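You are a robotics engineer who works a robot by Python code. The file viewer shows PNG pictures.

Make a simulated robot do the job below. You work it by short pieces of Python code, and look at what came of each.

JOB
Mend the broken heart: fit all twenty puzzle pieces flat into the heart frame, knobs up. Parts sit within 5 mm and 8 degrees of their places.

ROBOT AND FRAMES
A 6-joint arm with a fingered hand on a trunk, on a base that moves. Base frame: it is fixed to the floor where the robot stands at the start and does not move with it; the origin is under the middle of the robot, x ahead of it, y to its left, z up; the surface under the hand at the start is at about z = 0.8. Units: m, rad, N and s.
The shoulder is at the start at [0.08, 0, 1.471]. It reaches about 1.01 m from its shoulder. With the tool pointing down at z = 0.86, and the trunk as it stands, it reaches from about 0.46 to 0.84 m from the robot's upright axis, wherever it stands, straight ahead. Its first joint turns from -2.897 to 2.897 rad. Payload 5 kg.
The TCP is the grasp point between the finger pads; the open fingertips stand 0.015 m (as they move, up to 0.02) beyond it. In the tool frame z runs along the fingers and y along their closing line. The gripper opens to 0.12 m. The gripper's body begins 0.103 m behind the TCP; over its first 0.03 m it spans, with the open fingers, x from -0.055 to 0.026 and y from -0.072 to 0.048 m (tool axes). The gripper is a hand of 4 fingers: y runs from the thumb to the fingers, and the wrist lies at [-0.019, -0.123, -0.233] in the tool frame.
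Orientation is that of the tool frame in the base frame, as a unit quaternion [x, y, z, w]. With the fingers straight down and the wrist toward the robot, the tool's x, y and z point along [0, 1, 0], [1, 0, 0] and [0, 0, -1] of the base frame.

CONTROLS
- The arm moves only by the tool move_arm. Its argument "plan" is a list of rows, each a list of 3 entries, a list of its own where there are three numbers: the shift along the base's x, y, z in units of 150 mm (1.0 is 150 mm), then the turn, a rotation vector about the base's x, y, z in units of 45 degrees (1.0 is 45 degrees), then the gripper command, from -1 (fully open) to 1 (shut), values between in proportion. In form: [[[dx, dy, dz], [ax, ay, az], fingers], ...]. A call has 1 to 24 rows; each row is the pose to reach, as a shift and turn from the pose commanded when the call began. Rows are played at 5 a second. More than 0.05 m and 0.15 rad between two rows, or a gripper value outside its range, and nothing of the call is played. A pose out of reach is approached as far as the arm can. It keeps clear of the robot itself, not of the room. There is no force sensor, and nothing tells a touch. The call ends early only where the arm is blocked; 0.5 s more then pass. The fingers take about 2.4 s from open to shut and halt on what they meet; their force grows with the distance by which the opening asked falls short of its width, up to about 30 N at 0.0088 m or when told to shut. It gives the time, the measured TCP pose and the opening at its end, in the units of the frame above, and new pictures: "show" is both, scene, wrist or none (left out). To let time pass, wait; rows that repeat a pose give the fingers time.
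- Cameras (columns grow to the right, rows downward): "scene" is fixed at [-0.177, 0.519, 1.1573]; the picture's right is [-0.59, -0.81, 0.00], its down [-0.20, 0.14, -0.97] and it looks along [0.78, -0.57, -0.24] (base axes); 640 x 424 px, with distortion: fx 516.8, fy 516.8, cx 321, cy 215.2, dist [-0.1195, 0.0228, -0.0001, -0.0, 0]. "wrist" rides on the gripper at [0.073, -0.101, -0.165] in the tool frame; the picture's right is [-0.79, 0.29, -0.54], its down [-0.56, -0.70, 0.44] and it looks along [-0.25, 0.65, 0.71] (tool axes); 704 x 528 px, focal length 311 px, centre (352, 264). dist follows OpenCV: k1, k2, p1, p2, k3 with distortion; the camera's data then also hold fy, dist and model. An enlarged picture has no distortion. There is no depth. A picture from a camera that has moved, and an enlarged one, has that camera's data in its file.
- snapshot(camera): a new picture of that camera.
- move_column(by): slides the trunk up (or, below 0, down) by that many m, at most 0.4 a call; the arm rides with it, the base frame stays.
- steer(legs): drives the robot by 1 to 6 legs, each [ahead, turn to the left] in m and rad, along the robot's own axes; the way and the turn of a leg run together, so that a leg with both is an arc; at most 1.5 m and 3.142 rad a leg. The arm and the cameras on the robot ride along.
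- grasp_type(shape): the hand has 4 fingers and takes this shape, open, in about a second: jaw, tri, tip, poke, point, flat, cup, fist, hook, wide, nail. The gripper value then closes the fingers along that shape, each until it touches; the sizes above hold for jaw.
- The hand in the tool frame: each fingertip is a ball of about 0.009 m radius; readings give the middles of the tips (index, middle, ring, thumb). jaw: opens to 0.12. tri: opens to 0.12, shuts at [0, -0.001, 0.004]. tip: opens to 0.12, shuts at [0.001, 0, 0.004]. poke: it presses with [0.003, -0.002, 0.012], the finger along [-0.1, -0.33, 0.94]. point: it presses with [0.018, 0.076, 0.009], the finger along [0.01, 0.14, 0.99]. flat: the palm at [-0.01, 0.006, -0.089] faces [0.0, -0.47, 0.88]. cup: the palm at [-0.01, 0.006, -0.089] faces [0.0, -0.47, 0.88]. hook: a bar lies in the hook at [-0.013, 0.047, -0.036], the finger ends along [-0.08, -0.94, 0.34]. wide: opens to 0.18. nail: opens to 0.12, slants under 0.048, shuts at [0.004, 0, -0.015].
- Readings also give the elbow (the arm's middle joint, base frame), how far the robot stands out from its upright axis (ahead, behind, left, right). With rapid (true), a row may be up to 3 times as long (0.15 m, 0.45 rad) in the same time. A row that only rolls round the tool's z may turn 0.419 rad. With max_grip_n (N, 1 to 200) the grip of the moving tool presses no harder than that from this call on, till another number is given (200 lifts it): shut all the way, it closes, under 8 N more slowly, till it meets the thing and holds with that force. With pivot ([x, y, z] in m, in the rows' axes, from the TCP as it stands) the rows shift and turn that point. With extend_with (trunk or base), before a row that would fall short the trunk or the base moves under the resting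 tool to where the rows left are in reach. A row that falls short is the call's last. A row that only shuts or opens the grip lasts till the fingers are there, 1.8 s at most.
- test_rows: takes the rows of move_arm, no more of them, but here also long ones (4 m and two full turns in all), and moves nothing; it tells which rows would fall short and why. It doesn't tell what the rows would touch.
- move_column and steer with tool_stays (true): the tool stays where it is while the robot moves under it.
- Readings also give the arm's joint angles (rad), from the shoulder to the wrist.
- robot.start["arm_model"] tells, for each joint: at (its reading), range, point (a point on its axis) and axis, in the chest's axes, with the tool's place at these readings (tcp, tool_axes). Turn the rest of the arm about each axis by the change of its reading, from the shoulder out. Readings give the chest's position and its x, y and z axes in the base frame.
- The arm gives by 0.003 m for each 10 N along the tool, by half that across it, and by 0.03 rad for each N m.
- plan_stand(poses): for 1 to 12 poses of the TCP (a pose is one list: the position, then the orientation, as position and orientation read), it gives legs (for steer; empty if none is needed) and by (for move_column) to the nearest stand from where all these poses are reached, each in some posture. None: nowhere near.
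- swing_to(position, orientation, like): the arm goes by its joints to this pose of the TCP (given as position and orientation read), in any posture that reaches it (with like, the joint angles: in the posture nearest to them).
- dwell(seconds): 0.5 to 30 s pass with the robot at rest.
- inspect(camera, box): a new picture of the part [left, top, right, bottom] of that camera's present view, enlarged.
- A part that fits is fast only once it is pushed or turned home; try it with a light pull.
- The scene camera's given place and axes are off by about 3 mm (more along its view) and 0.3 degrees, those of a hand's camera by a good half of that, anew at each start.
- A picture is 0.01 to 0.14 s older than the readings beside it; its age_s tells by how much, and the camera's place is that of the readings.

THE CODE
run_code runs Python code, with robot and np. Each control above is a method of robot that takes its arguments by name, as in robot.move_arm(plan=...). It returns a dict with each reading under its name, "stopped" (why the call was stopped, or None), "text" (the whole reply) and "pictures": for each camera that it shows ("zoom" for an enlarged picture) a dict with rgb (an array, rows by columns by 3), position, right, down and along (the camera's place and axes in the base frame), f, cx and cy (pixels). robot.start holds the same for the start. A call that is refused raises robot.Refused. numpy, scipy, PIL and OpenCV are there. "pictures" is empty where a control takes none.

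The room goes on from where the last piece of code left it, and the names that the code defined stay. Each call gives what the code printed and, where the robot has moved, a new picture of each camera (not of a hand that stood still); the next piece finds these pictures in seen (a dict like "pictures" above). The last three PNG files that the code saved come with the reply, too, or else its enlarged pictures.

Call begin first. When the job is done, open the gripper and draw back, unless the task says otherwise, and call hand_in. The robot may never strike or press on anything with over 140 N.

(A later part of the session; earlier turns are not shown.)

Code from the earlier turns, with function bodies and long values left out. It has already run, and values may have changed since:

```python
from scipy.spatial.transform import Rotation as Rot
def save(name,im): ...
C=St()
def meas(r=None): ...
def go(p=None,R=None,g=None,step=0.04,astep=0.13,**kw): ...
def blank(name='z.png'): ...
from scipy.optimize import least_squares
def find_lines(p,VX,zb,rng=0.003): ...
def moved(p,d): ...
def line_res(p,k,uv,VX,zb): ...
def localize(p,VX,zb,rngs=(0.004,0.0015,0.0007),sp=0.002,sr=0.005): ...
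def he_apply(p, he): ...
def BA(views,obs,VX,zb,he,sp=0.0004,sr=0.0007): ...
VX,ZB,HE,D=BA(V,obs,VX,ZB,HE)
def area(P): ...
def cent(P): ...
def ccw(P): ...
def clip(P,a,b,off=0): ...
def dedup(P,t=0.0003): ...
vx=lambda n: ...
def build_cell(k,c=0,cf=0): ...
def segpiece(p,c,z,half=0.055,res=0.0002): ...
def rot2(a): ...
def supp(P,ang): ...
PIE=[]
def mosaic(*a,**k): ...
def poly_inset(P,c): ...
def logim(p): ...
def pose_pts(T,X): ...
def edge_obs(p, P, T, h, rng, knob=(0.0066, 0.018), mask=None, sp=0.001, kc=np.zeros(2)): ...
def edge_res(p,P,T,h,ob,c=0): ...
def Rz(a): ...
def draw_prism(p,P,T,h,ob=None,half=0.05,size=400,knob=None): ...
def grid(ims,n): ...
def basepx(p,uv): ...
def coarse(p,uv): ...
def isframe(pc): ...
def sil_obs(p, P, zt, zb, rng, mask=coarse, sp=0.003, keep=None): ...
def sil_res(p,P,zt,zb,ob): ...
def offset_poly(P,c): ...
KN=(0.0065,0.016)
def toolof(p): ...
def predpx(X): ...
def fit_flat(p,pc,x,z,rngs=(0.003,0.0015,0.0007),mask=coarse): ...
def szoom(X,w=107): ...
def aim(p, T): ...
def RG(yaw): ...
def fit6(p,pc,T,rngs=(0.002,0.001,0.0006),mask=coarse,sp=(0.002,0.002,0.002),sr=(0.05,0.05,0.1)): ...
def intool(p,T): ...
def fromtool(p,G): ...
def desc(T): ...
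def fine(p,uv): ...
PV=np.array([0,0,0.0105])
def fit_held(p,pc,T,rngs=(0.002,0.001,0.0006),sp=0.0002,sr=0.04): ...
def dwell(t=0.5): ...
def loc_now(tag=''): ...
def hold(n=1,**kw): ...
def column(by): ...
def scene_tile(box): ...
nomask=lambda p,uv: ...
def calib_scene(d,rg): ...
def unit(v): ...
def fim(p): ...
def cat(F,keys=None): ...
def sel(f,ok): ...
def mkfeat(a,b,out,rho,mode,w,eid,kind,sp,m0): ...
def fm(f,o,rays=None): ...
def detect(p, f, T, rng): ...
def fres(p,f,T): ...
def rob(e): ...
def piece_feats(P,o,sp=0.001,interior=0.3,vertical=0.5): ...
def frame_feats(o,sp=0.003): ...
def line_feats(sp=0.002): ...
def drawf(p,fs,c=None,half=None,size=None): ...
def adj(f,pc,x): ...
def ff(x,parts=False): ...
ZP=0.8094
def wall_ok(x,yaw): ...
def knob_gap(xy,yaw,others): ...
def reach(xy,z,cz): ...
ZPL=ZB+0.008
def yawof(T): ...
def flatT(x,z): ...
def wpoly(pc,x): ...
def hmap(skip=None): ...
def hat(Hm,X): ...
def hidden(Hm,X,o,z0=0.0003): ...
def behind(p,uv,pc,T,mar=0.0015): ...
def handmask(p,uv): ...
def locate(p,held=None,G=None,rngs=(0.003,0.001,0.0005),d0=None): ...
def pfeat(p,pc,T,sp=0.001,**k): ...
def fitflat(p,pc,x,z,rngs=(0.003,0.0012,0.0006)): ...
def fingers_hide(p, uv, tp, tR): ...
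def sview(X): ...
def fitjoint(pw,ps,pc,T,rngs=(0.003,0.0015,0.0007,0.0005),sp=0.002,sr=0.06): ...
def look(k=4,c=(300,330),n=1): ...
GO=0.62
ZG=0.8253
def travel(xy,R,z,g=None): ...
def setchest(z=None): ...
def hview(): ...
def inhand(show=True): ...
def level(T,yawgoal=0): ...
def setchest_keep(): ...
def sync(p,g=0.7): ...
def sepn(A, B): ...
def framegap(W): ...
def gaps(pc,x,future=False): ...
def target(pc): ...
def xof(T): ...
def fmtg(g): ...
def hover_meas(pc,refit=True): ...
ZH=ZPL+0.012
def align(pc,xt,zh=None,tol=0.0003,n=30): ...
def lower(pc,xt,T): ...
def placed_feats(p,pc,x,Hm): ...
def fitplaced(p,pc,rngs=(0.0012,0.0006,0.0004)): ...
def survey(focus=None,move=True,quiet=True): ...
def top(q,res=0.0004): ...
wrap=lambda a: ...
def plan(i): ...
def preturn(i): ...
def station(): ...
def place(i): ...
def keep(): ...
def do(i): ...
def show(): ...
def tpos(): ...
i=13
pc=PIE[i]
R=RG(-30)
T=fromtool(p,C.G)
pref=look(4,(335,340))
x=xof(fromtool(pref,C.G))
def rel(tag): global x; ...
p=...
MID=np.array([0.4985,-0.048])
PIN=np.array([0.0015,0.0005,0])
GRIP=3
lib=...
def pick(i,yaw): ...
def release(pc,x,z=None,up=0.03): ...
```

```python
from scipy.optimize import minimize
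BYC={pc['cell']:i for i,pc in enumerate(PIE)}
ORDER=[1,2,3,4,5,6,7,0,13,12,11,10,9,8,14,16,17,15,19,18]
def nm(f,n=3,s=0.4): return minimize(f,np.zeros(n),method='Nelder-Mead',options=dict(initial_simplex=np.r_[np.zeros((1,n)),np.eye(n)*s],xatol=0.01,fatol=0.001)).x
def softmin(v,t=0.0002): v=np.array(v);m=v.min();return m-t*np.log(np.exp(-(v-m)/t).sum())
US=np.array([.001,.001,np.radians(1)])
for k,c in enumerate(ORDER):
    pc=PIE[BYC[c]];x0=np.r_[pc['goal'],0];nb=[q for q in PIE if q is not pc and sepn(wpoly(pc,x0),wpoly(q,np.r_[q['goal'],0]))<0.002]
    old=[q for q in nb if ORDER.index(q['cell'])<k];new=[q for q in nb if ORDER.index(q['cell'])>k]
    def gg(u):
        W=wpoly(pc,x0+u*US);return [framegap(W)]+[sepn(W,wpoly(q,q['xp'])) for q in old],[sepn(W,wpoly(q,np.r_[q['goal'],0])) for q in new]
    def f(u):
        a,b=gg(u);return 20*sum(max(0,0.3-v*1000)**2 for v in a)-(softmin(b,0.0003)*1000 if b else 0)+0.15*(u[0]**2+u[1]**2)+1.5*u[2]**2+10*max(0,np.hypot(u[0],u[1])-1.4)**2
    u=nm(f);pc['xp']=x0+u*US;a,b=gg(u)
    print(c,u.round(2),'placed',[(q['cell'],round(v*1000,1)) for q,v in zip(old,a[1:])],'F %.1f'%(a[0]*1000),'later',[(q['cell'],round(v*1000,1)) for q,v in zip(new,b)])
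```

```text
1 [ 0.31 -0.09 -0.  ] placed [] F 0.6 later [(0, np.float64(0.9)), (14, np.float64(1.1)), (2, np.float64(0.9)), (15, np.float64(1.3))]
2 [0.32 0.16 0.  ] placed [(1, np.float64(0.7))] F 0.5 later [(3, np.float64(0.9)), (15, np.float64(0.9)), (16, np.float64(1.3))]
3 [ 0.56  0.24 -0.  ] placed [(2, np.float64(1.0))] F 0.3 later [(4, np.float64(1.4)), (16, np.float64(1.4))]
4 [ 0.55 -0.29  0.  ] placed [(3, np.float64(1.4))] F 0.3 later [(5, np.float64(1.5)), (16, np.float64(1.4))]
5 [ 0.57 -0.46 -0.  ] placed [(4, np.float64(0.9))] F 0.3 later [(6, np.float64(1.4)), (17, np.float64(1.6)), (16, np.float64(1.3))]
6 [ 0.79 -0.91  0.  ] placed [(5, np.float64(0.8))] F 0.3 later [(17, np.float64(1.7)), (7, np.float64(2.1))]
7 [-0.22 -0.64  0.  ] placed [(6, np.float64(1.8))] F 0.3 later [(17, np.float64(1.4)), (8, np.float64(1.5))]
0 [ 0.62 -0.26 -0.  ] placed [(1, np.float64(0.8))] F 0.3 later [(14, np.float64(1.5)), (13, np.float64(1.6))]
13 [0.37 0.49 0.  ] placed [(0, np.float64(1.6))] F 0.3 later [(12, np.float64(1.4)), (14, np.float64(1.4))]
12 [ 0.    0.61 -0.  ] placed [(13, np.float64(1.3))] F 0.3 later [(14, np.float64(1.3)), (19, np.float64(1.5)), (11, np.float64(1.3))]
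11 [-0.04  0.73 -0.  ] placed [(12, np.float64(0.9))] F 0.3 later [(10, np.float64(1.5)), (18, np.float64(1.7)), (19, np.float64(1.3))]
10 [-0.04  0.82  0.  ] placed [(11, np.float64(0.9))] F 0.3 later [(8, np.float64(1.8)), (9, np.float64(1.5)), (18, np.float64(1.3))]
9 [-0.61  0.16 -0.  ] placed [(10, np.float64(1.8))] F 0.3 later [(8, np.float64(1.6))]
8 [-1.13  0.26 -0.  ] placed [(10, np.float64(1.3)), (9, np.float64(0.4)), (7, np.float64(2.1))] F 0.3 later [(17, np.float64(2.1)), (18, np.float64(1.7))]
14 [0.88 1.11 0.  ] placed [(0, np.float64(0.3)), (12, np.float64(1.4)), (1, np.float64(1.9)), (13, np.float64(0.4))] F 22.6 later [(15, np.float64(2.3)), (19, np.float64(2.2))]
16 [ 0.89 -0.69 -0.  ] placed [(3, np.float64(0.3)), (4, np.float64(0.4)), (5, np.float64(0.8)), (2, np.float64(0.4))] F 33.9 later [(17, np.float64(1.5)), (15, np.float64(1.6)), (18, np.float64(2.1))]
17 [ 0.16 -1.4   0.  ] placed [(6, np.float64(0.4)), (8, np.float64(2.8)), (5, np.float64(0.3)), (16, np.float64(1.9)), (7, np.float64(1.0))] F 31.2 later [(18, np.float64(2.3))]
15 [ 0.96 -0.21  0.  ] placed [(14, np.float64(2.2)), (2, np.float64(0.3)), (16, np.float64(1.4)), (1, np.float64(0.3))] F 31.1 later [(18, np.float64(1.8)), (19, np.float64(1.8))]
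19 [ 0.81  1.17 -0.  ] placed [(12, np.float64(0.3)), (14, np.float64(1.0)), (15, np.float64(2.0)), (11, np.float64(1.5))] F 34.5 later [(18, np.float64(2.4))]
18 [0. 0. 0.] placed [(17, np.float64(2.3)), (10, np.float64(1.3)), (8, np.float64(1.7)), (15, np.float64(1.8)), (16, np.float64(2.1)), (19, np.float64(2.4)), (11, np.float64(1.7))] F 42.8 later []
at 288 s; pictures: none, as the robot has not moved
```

```python
lib=r'''
def entry(pc,cap=0.0018):
    xp=pc['xp']
    def f(u):
        g=list(gaps(pc,xp+u*US).values())+[cap];return -softmin(g,0.00015)*1000+0.03*(u[0]**2+u[1]**2)+0.15*u[2]**2
    return xp+nm(f,s=0.7)*US
def mingap(pc,x): return min(list(gaps(pc,x).values())+[0.004])
def align(pc,xt,zh=None,n=30):
    zh=zh or ZH;best=mingap(pc,xt);log=[]
    for it in range(n):
        q,T,_,_=hover_meas(pc,False);x=xof(T);e=xt-x
        g=mingap(pc,x);log.append(round(float(g)*1000,2))
        tl=0.00025+max(0,it-5)*0.000015
        if g>min(best-tl,0.0012) and np.linalg.norm(e[:2])<0.0012 and abs(e[2])<np.radians(0.55) and abs(T[0][2]-zh)<0.002: break
        k=1 if np.linalg.norm(e[:2])>0.0018 else 0.5
        R=C.R
        if abs(e[2])>np.radians(0.3): R=Rz(e[2]*(0.9 if abs(e[2])>np.radians(0.6) else 0.6))@R
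        dz=np.clip(zh-T[0][2],-0.004,0.004);dz=0.6*dz+(0.0008 if dz>0 else -0.0008)
        go(C.p+np.r_[e[:2]*k,dz],R);dwell(1.0)
    else: raise RuntimeError('no alignment '+str(log))
    print('  aligned',log,'err',(-e*[1000,1000,57.3]).round(2),'tilt',np.degrees(T[1][:2,2]).round(1),'gaps',fmtg(gaps(pc,x)),q['q'])
    return T
def held_refit(pw,pc,T,rngs=(0.001,0.0006,0.0004),sp=0.0002,sr=0.015):
    Hm=hmap(pc);piv=T[0]+T[1]@PV
    def TT(d):
        R=Rot.from_rotvec(d[3:]).as_matrix()@T[1]; return piv+d[:3]-R@PV,R
    d=np.zeros(6)
    for rg in rngs:
        Tn=TT(d);f=pfeat(pw,pc,Tn,vertical=0);X=pose_pts(Tn,f['A']);n=unit(f['out']*[1,1,0])@Tn[1].T
        near=((hat(Hm,X+n*0.003)>0)|(hat(Hm,X+n*0.0045)>0))&(Tn[0][2]<ZPL+0.003)
        f['mode']=np.where(near&(f['kind']==0)&~pc['isf'][f['eid']],1,f['mode'])
        f=sel(f,~hidden(Hm,X,pw['position'],0.0003)&~(near&(f['kind']==1)))
        f=detect(pw,f,Tn,rg);f=sel(f,~handmask(pw,f['uv']))
        d=least_squares(lambda d:np.r_[rob(fres(pw,f,TT(d))/max(0.00012,rg/5))*f['w']*0.5,d[:2]/sp,d[2]/0.0001,d[3:5]/sr,d[5]/(2*sr)],d,x_scale=[1e-3]*3+[.03]*3).x
    r=fres(pw,f,TT(d));return TT(d),f,(int((abs(r)<0.00025).sum()),len(r))
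def hover_meas(pc,refit=True):
    q=locate(hview(),pc,C.G);T=fromtool(q,C.G);C.q=q
    if refit:
        pw=moved(look(4,(335,340)),q['d']);T2,fw,ql=held_refit(pw,pc,T);C.pic=drawf(pw,[(fw,T2)]);C.pw=pw
        return q,T,T2,ql
    return q,T,T,None
def off(pc,x,ref=None): return ((x-(pc['xp'] if ref is None else ref))*[1000,1000,57.3]).round(2)
def step_check(pc,tag,lim=2.0):
    dwell(0.6);q,T,T2,ql=hover_meas(pc);rot=np.degrees(Rot.from_matrix(T2[1]@T[1].T).magnitude())
    print('  %s: height %.2f'%(tag,(T[0][2]-ZPL)*1000),'off',off(pc,xof(T2)),'in-hand change',((T2[0]-T[0])*1000).round(2),'%.1f deg'%rot,ql)
    if rot>lim or ql[0]<0.5*ql[1]: save('err.png',C.pic);raise RuntimeError('piece may be caught')
    return T,T2
def lower(pc,T):
    column(ZPL+0.0050-T[0][2]);T,T2=step_check(pc,'entered')
    column(ZPL+0.0013-T[0][2]);T,T2=step_check(pc,'low');return T,T2
def slide(pc,T,T2,n=6):
    xp=pc['xp']
    for it in range(n):
        x=xof(T2);e=xp-x;h=T[0][2]-ZPL
        if np.linalg.norm(e[:2])<0.00045+0.00006*it and abs(e[2])<np.radians(1.0): break
        R=Rz(e[2]*0.8)@C.R if abs(e[2])>np.radians(0.6) else C.R
        eh=xp-xof(T);k=0.9 if np.linalg.norm(e[:2])>0.001 else 0.7
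        if np.linalg.norm(eh[:2]-e[:2])>0.0012: print('  blocked, stop sliding');break
        dz=0.0014-h;dz=0.6*dz+(0.0004 if dz>0 else -0.0004)
        go(C.p+np.r_[e[:2]*k,dz],R);T,T2=step_check(pc,'slide',5)
    if T[0][2]-ZPL>0.0009:
        column(ZPL+0.0003-T[0][2]);T,T2=step_check(pc,'down',5)
    return T,T2
def inhand():
    pc=PIE[C.held];dwell(1.0);q=locate(hview(),pc,C.G);pw=moved(look(5,(330,338)),q['d'])
    T0=fromtool(pw,C.G);ps=sview(T0[0]);u=unit(T0[0]-pw['position']);res=[]
    for s_ in ((0,) if C.Gok else (0,-0.0012,0.0012,-0.0024,0.0024)):
        T,fw,fs,ql=fitjoint(pw,ps,pc,(T0[0]+u*s_,T0[1]),rngs=(0.002,0.001,0.0006,0.0005))
        sc=(np.exp(-(fres(pw,fw,T)/0.0002)**2)*fw['w']).sum()+(np.exp(-(fres(ps,fs,T)/0.0002)**2)*fs['w']).sum();res.append((sc,T,fw,fs,ql))
    sc,T,fw,fs,ql=max(res,key=lambda a:a[0]);G=intool(pw,T)
    print('  in hand',desc(T),ql,[int(a[0]) for a in res],'loc %.2f'%q['q'][2],'dG',((G[0]-C.G[0])*1000).round(2));C.G=G;C.lq=q;C.Gok=True;C.ps=(ps,fs,T)
    a=drawf(pw,[(fw,T)]);b=drawf(ps,[(fs,T)]);C.pic=np.hstack([a[52:474,100:620],b[:,100:540]])
    if ql[0]<0.55*ql[1] or ql[2]<0.5*ql[3]: save('err.png',C.pic);raise RuntimeError('in-hand fit poor')
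    return T
def approach(i):
    pc=PIE[i];C.Gok=False;T=station();C.sp=C.pic;xt=entry(pc);print('  entry',off(pc,xt),fmtg(gaps(pc,xt)))
    if mingap(pc,xt)<0.0005: raise RuntimeError('hole too tight')
    R=Rz(xt[2]-yawof(T))@C.R;tp=np.r_[xt[:2],ZH]-R@C.G[0];yaw=np.degrees(np.arctan2(R[1,1],R[0,1]))
    assert wall_ok(tp[0]-0.003,yaw) and knob_gap(xt[:2],yaw,[q['x'][:2] for q in PIE if q.get('placed')])>0.001,yaw
    travel(tp[:2],R,tp[2]+0.024);dwell(0.7)
    q,T,_,_=hover_meas(pc,False);e=xt-xof(T)
    go(C.p+np.r_[e[:2]*0.8,ZH-T[0][2]],step=0.007);dwell(1)
    q,T,T2,ql=hover_meas(pc);ch=np.linalg.norm(T2[0]-T[0])*1000;rot=np.degrees(Rot.from_matrix(T2[1]@T[1].T).magnitude())
    if ch>0.25 or rot>1.0: print('  hold changed %.2f mm %.1f deg'%(ch,rot),ql);C.G=intool(q,T2)
    return xt
def finish(i,T2):
    pc=PIE[i];b=C.pic;go(g=0.64);dwell(0.5);C.held=None;pc['x']=xof(T2);pc['placed']=True
    if C.last['width']<0.016: raise RuntimeError('pinch did not open')
    q=locate(hview());x,f,r,sd=fitplaced(moved(look(4,(335,340)),q['d']),pc,(0.0015,0.0008,0.0005))
    print('  opened: off',off(pc,x),'sd %.2f'%sd)
    go(C.p+[0,0,0.03],step=0.008);q=survey(i);C.out=(C.sp,b,top(q));keep()
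def place(i):
    pc=PIE[i];xt=approach(i);T=align(pc,xt);T,T2=lower(pc,T);T,T2=slide(pc,T,T2);finish(i,T2)
'''
open('lib7.py','w').write(lib);exec(lib)
src=open('lib4.py').read();j0=src.index('def survey');j1=src.index('def top')
exec(src[j0:j1].replace("'off goal',((x-np.r_[pc['goal'],0])*[1000,1000,57.3]).round(2)","'off snug',off(pc,x)").replace("(0.0009,0.0005,0.0004)","(0.0014,0.0008,0.0005,0.0004)"))
i=BYC[3];setchest();print(plan(i),PIE[i]['pickY'])
preturn(i)
```

```text
(np.float64(147.65624500903516), None) [-65, -60, -55, -5, 0, 5]
pick 0 yaw -65 seen off [-1.4 -1.5 -0.1] fit 0.94 of 158 aim [-0.2 -1.3  0. ]
  tries 2 off [ 0.2 -1.2 -0. ] z 0.8262 width 0.0047 in tool [ 1.7 -0.1 16.2] fit 0.98
  lifted [655.01 231.39 833.24] mm, tilt [ 1.54 -0.32] yaw -143.16 (110, 112, 0, 0)
  set down [ 0.499  -0.0484] yaw -25.8 fit 1.00
at 311 s; pictures: scene, wrist, 699_zoom.png, 702_zoom.png, 708_zoom.png
```

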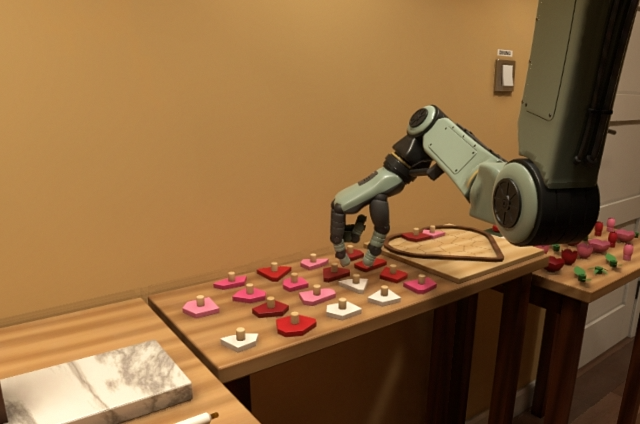

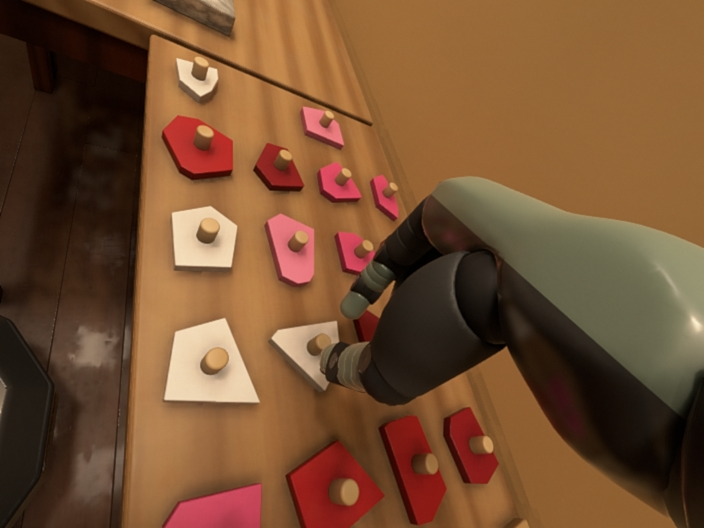

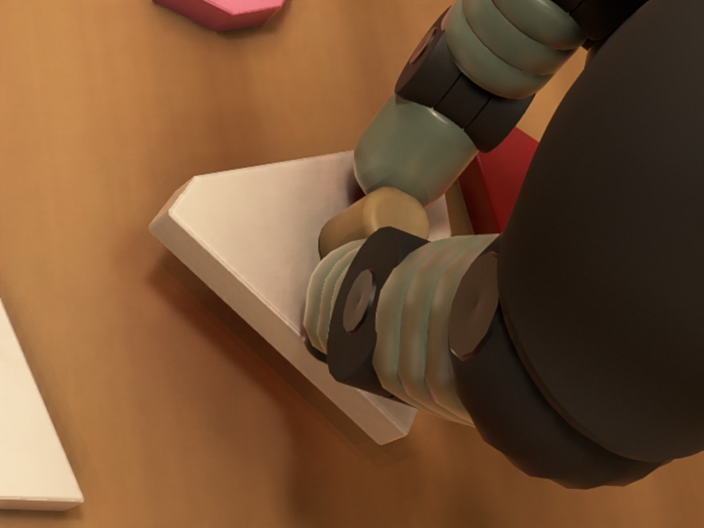

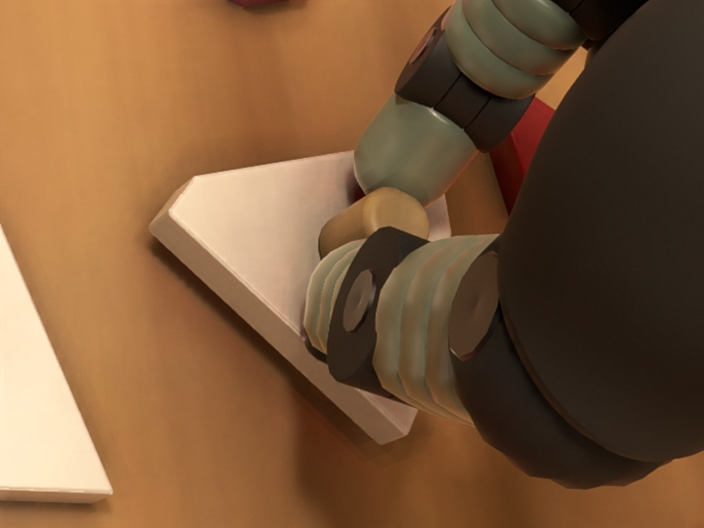

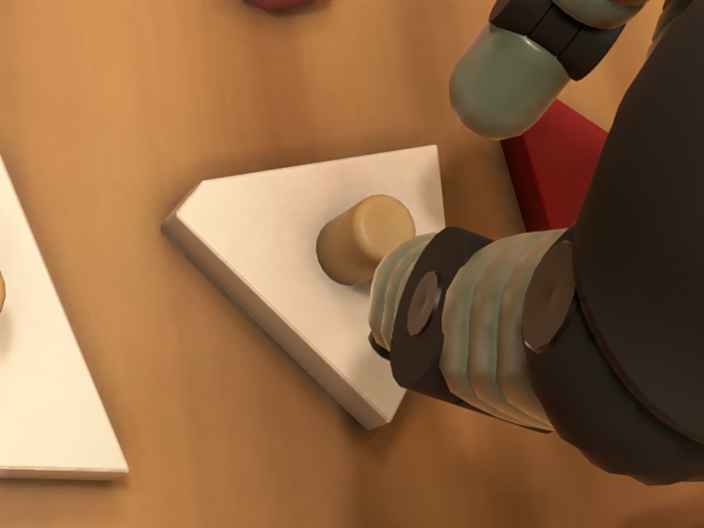

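```python
do(BYC[3]);show()
```

```text
piece 0 cell 3 turn 26 pick -51 place -25
pick 0 yaw -50.8 seen off [ 2.2 -1.   0.1] fit 0.99 of 168 aim [ 1.6 -3.1  0. ]
  tries 3 off [-0.2  0.2  0. ] z 0.8276 width 0.0018 in tool [ 1.3 -0.8 15.8] fit 1.00
Traceback (most recent call last):
  File "code42", line 1, in <module>
    do(BYC[3]);show()
    ~~^^^^^^^^
RuntimeError: odd width
at 323 s; pictures: scene, wrist, 720_zoom.png, 723_zoom.png, 727_zoom.png
```

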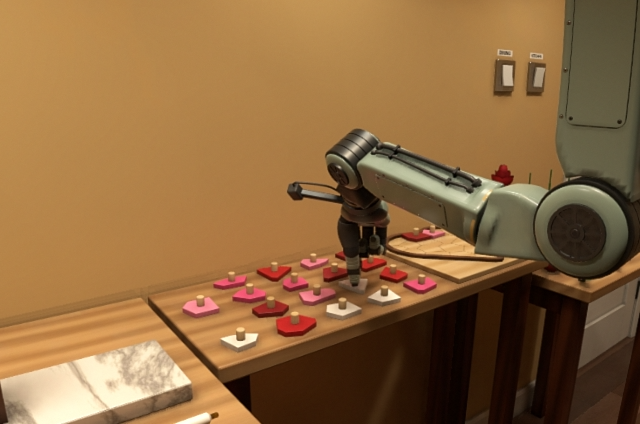

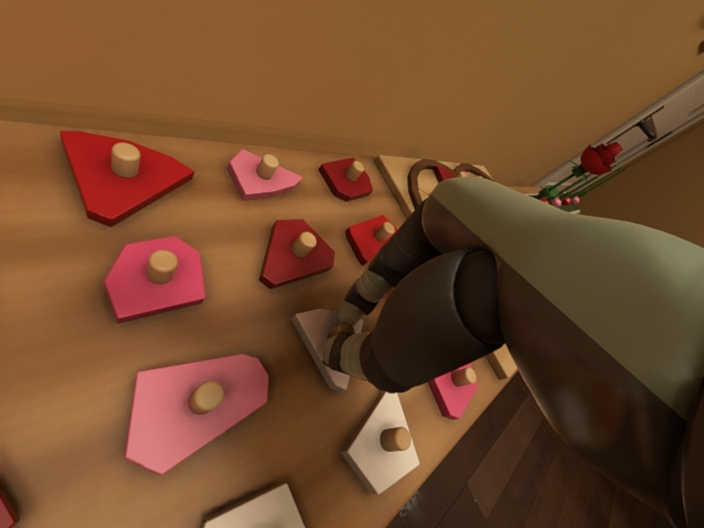

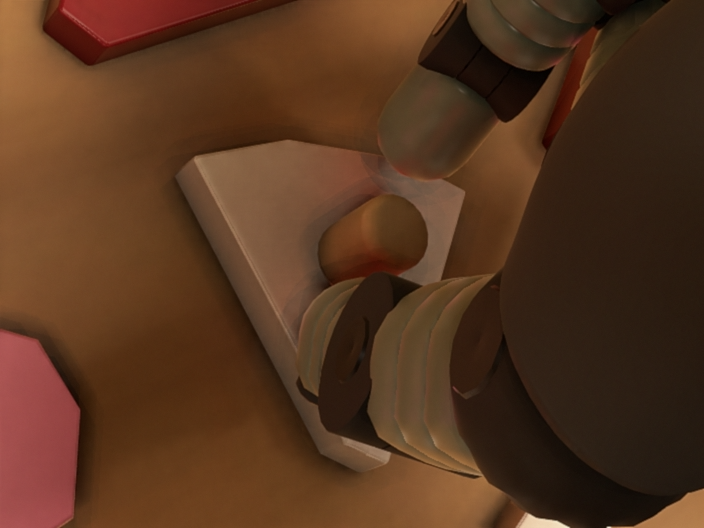

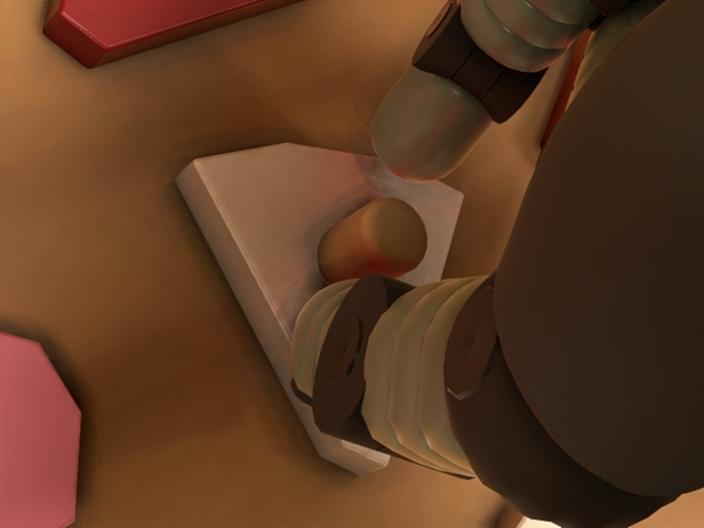

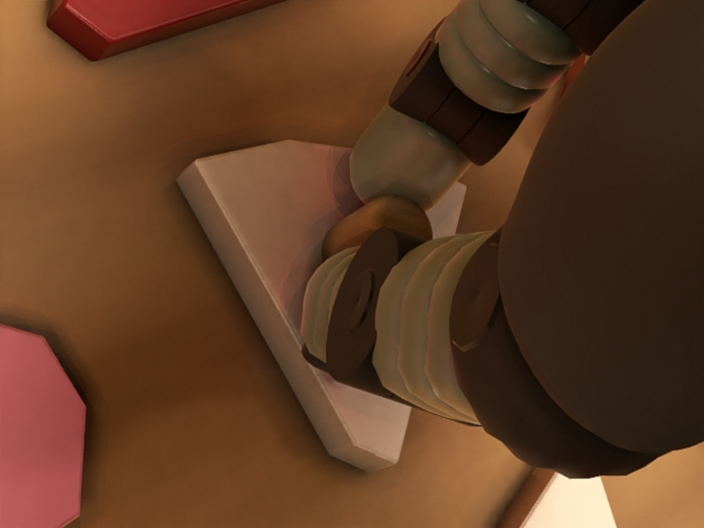

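```python
print(C.last['fingertips'])
src=open('lib6.py').read().replace("if not 0.003<C.last['width']<0.016: raise RuntimeError('odd width')","if not 0.0205<tipgap()<0.035: raise RuntimeError('odd width')").replace("if w<0.016","if tipgap()<0.033")
open('lib6.py','w').write(src);exec(src)
src=open('lib7.py').read().replace("if C.last['width']<0.016","if tipgap()<0.033");open('lib7.py','w').write(src);exec(src)
def tipgap(): return C.last['fingertips'][0][1]-C.last['fingertips'][3][1]
i=BYC[3];pc=PIE[i];p=look(4,(335,340));x,f,rr=fitflat(p,pc,pc['x'],ZP);G=intool(p,flatT(x,ZP))
go(C.p+[0,0,0.024],step=0.008);dwell(0.5)
p=look(4,(335,340));T,fw,_,q=fitjoint(p,None,pc,fromtool(p,G),sp=0.0003,sr=0.05);print(desc(T),q);C.G=intool(p,T);C.held=i
assert q[0]>0.6*q[1] and T[1][2,2]>0.99
place(i);show()
```

```text
[[0.002, 0.012, 0.0062], [-0.0111, -0.0053, -0.0624], [-0.0337, -0.0069, -0.0707], [0.0001, -0.0159, 0.0043]]
[499.12 -47.1  832.7 ] mm, tilt [-0.44  1.04] yaw -24.17 (147, 147, 0, 0)
  in hand [ 478.85 -383.75  832.75] mm, tilt [-0.86  0.85] yaw 0.19 (114, 143, 92, 116) [159, 159, 159, 159, 159] loc 0.05 dG [ 0.1  -0.07  0.07]
  in hand [ 478.5  -383.68  833.71] mm, tilt [0.09 0.24] yaw 0.13 (117, 144, 66, 117) [160] loc 0.05 dG [ 0.03 -0.05 -0.07]
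  entry [-2.67 -4.34  0.04] F:1.64 2:1.62
  aligned [0.5, 1.46] err [0.21 0.18 0.1 ] tilt [0.  0.2] gaps F:1.46 2:1.60 (221, 222, 0.055212293762724886)
  entered: height 4.98 off [-2.64 -4.33 -0.05] in-hand change [ 0.03 -0.03  0.01] 0.3 deg (152, 152)
  low: height 1.73 off [-2.49 -4.55  0.06] in-hand change [ 0.03 -0.11  0.  ] 0.2 deg (104, 104)
  slide: height 0.87 off [-0.13 -0.03  0.11] in-hand change [ 0.11 -0.19  0.01] 0.3 deg (97, 97)
  opened: off [-0.11 -0.57 -0.08] sd 0.13
  cell 3 off snug [ 0.05 -0.66  0.01] moved [ 0.18 -0.62 -0.09] fit 0.99/136 sd 0.07  F:0.19 2:-0.17
  cell 2 off snug [-0.37 -1.18  0.9 ] moved [-0.04  0.31 -0.37] fit 0.94/136 sd 0.07
at 347 s; pictures: scene, wrist, a.png, b.png
```

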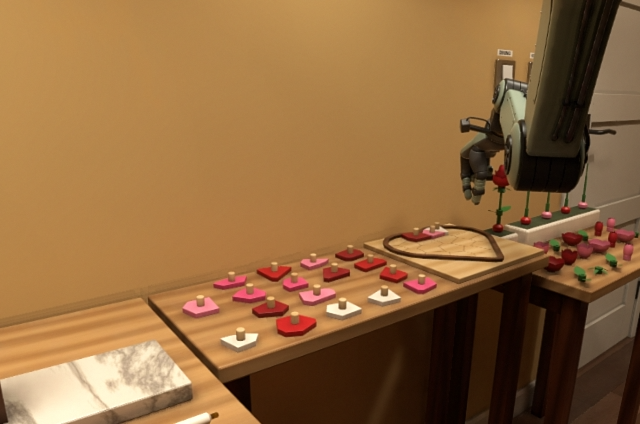

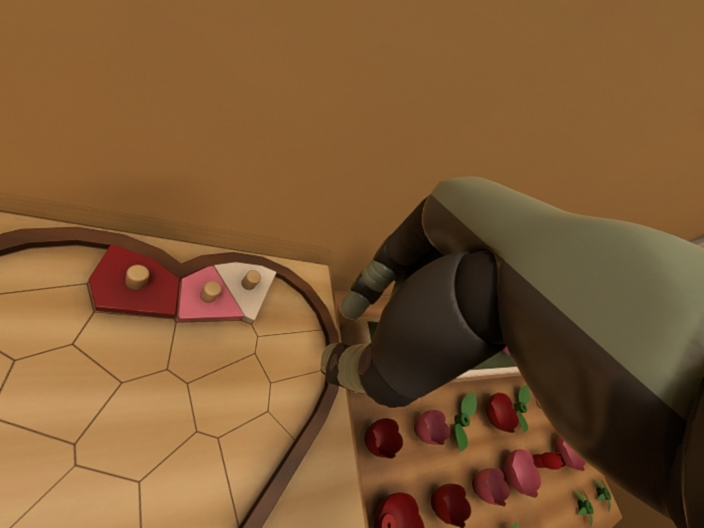

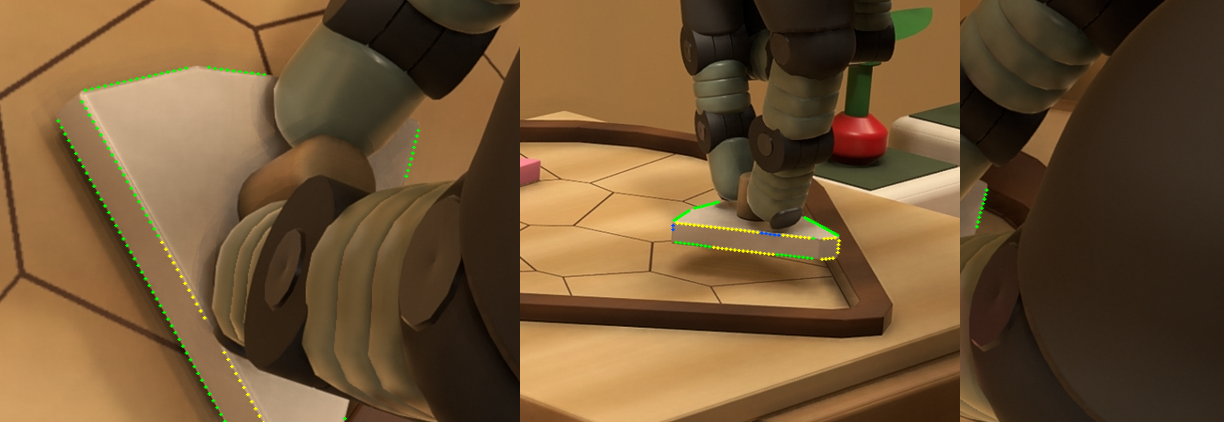

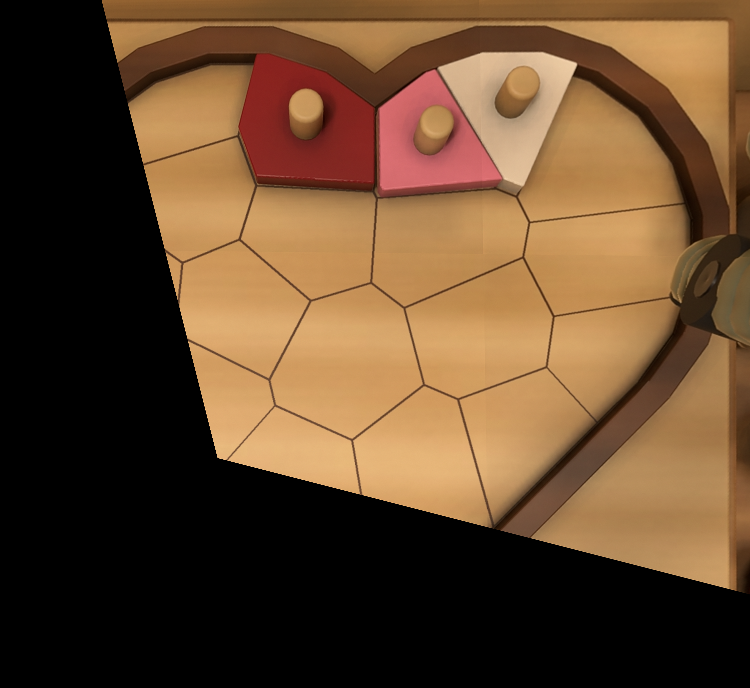

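```python
pc=PIE[BYC[1]];T=flatT(pc['x'],ZPL)
pw=moved(look(5,predpx(T[0])),C.sv['d']);ps=sview(T[0])
Hm=hmap(pc)
for dz in (0,):
    fs=detect(ps,pfeat(ps,pc,T,0.0015),T,0.001);r=fres(ps,fs,T)
    for kk in range(4):
        for e in np.unique(fs['eid']):
            m=(fs['kind']==kk)&(fs['eid']==e)
            if m.any(): print('scene kind',kk,'edge',e,m.sum(),(np.median(r[m])*1000).round(2))
    fw=detect(pw,pfeat(pw,pc,T),T,0.001);r=fres(pw,fw,T)
    for kk in range(4):
        for e in np.unique(fw['eid']):
            m=(fw['kind']==kk)&(fw['eid']==e)
            if m.any(): print('wrist kind',kk,'edge',e,m.sum(),(np.median(r[m])*1000).round(2))
def wire(p,pc,T,half=0.04,size=700):
    return draw_prism(p,pc['P'],T,0.008,None,half=half,size=size,knob=KN)
ps0,fs0,T0=C.ps
save('a.png',np.hstack([wire(ps,pc,T),wire(ps0,PIE[BYC[3]],T0)])[150:550]);save('b.png',wire(pw,pc,T))
r=fres(ps0,fs0,T0)
for kk in range(4):
    for e in np.unique(fs0['eid']):
        m=(fs0['kind']==kk)&(fs0['eid']==e)
        if m.any(): print('held scene kind',kk,'edge',e,m.sum(),(np.median(r[m])*1000).round(2))
```

```text
scene kind 0 edge 3 19 0.91
scene kind 0 edge 4 3 0.58
scene kind 0 edge 5 15 0.48
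scene kind 0 edge 6 2 0.34
scene kind 1 edge 0 19 -0.17
scene kind 1 edge 1 13 -0.09
scene kind 1 edge 2 30 0.22
scene kind 2 edge 0 19 -0.36
scene kind 2 edge 1 13 -0.35
scene kind 2 edge 2 30 -0.22
scene kind 3 edge 0 4 -0.34
scene kind 3 edge 3 4 -0.26
wrist kind 0 edge 0 28 -0.0
wrist kind 0 edge 3 28 -0.13
wrist kind 0 edge 4 21 0.25
wrist kind 0 edge 5 22 0.05
wrist kind 0 edge 6 3 -0.03
wrist kind 1 edge 2 45 0.11
wrist kind 2 edge 2 45 -0.36
held scene kind 0 edge 2 16 0.09
held scene kind 0 edge 4 10 -0.02
held scene kind 0 edge 5 11 0.04
held scene kind 1 edge 0 33 0.13
held scene kind 1 edge 1 4 0.25
held scene kind 2 edge 0 33 0.23
held scene kind 2 edge 1 4 0.21
held scene kind 3 edge 0 2 -0.45
held scene kind 3 edge 2 4 -0.2
at 347 s; pictures: a.png, b.png
```

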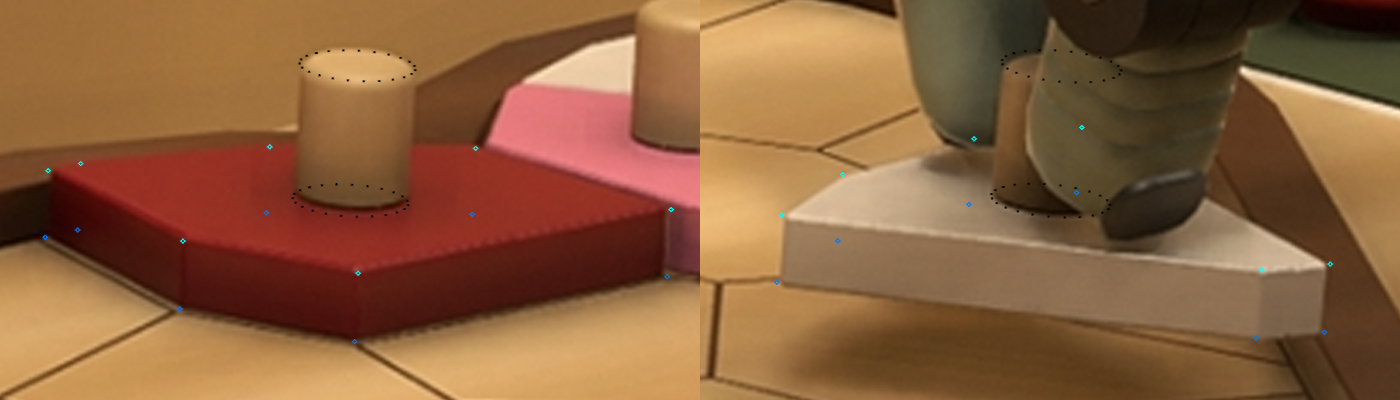

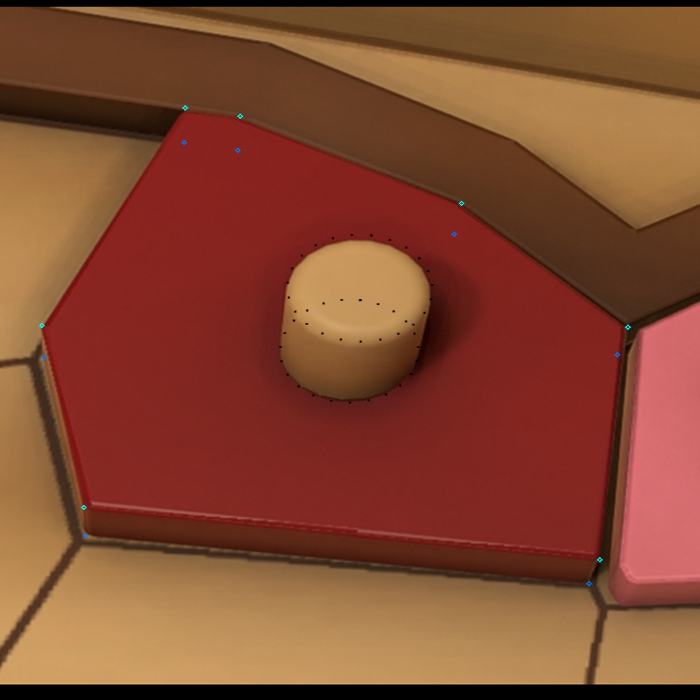

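```python
ZPL=ZB+0.0084;ZH=ZPL+0.012
def show():
    a,b,c=C.out;save('a.png',np.hstack([a,b[52:474,120:560]]));save('b.png',c)
survey(move=False,quiet=False)
do(BYC[4]);show()
```

```text
cell 3 off snug [-0.18 -0.49  0.06] moved [-0.23  0.17  0.04] fit 0.99/136 sd 0.07  
  cell 2 off snug [-0.52 -1.07  0.93] moved [-0.15  0.12  0.03] fit 0.96/136 sd 0.07  
  cell 1 off snug [-0.38 -0.32 -0.45] moved [-0.17 -0.07  0.15] fit 0.88/147 sd 0.08  
piece 2 cell 4 turn -26 pick 1 place -25
pick 2 yaw 1.1 seen off [-0.9  1.4 -0.1] fit 0.91 of 187 aim [-2.1  0.5  0. ]
  tries 3 off [0.2 0.2 0. ] z 0.8257 width 0.0083 in tool [ 1.9 -1.1 15.5] fit 0.98
  lifted [639.97  42.15 834.43] mm, tilt [-0.66 -0.52] yaw 29.09 (140, 141, 0, 0)
  in hand [ 480.3  -384.    832.93] mm, tilt [-0.13 -0.01] yaw -4.03 (91, 146, 128, 170) [183, 182, 183, 182, 183] loc 0.05 dG [-0.08  0.39  0.65]
  entry [-3.34  0.39 -0.  ] F:1.86 3:1.87
  hold changed 0.67 mm 4.3 deg (94, 120)
  aligned [-1.64, 1.03, 0.87, 1.99] err [-0.45  0.09  0.04] tilt [-1.6  1.4] gaps F:2.06 3:1.99 (208, 208, 0.04308964740759187)
  entered: height 5.59 off [-3.73  0.23  0.1 ] in-hand change [-0.05  0.   -0.  ] 0.2 deg (99, 165)
  low: height 0.95 off [-3.72  0.14 -0.84] in-hand change [-0.    0.16 -0.03] 1.1 deg (65, 77)
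  slide: height 0.76 off [-0.39  1.45 -0.51] in-hand change [-0.14  0.31 -0.05] 1.2 deg (61, 79)
  slide: height 1.81 off [-0.45 -0.46 -0.73] in-hand change [ 0.05  0.28 -0.04] 1.4 deg (65, 77)
  slide: height 1.60 off [0.42 0.25 0.54] in-hand change [ 0.22  0.34 -0.04] 0.7 deg (110, 115)
  down: height 0.22 off [-0.95  0.53 -0.68] in-hand change [-0.16  0.28 -0.04] 2.3 deg (65, 78)
  opened: off [-1.08  0.41 -0.76] sd 0.18
  cell 3 off snug [ 0.12 -0.13  0.84] moved [0.3  0.36 0.78] fit 1.00/136 sd 0.07  
  cell 4 off snug [-1.6  -0.43  0.18] moved [-0.65 -0.96  0.86] fit 0.71/203 sd 0.08  F:0.46 3:2.06
  took 149 s chest 1.4271
at 388 s; pictures: scene, wrist, a.png, b.png
```

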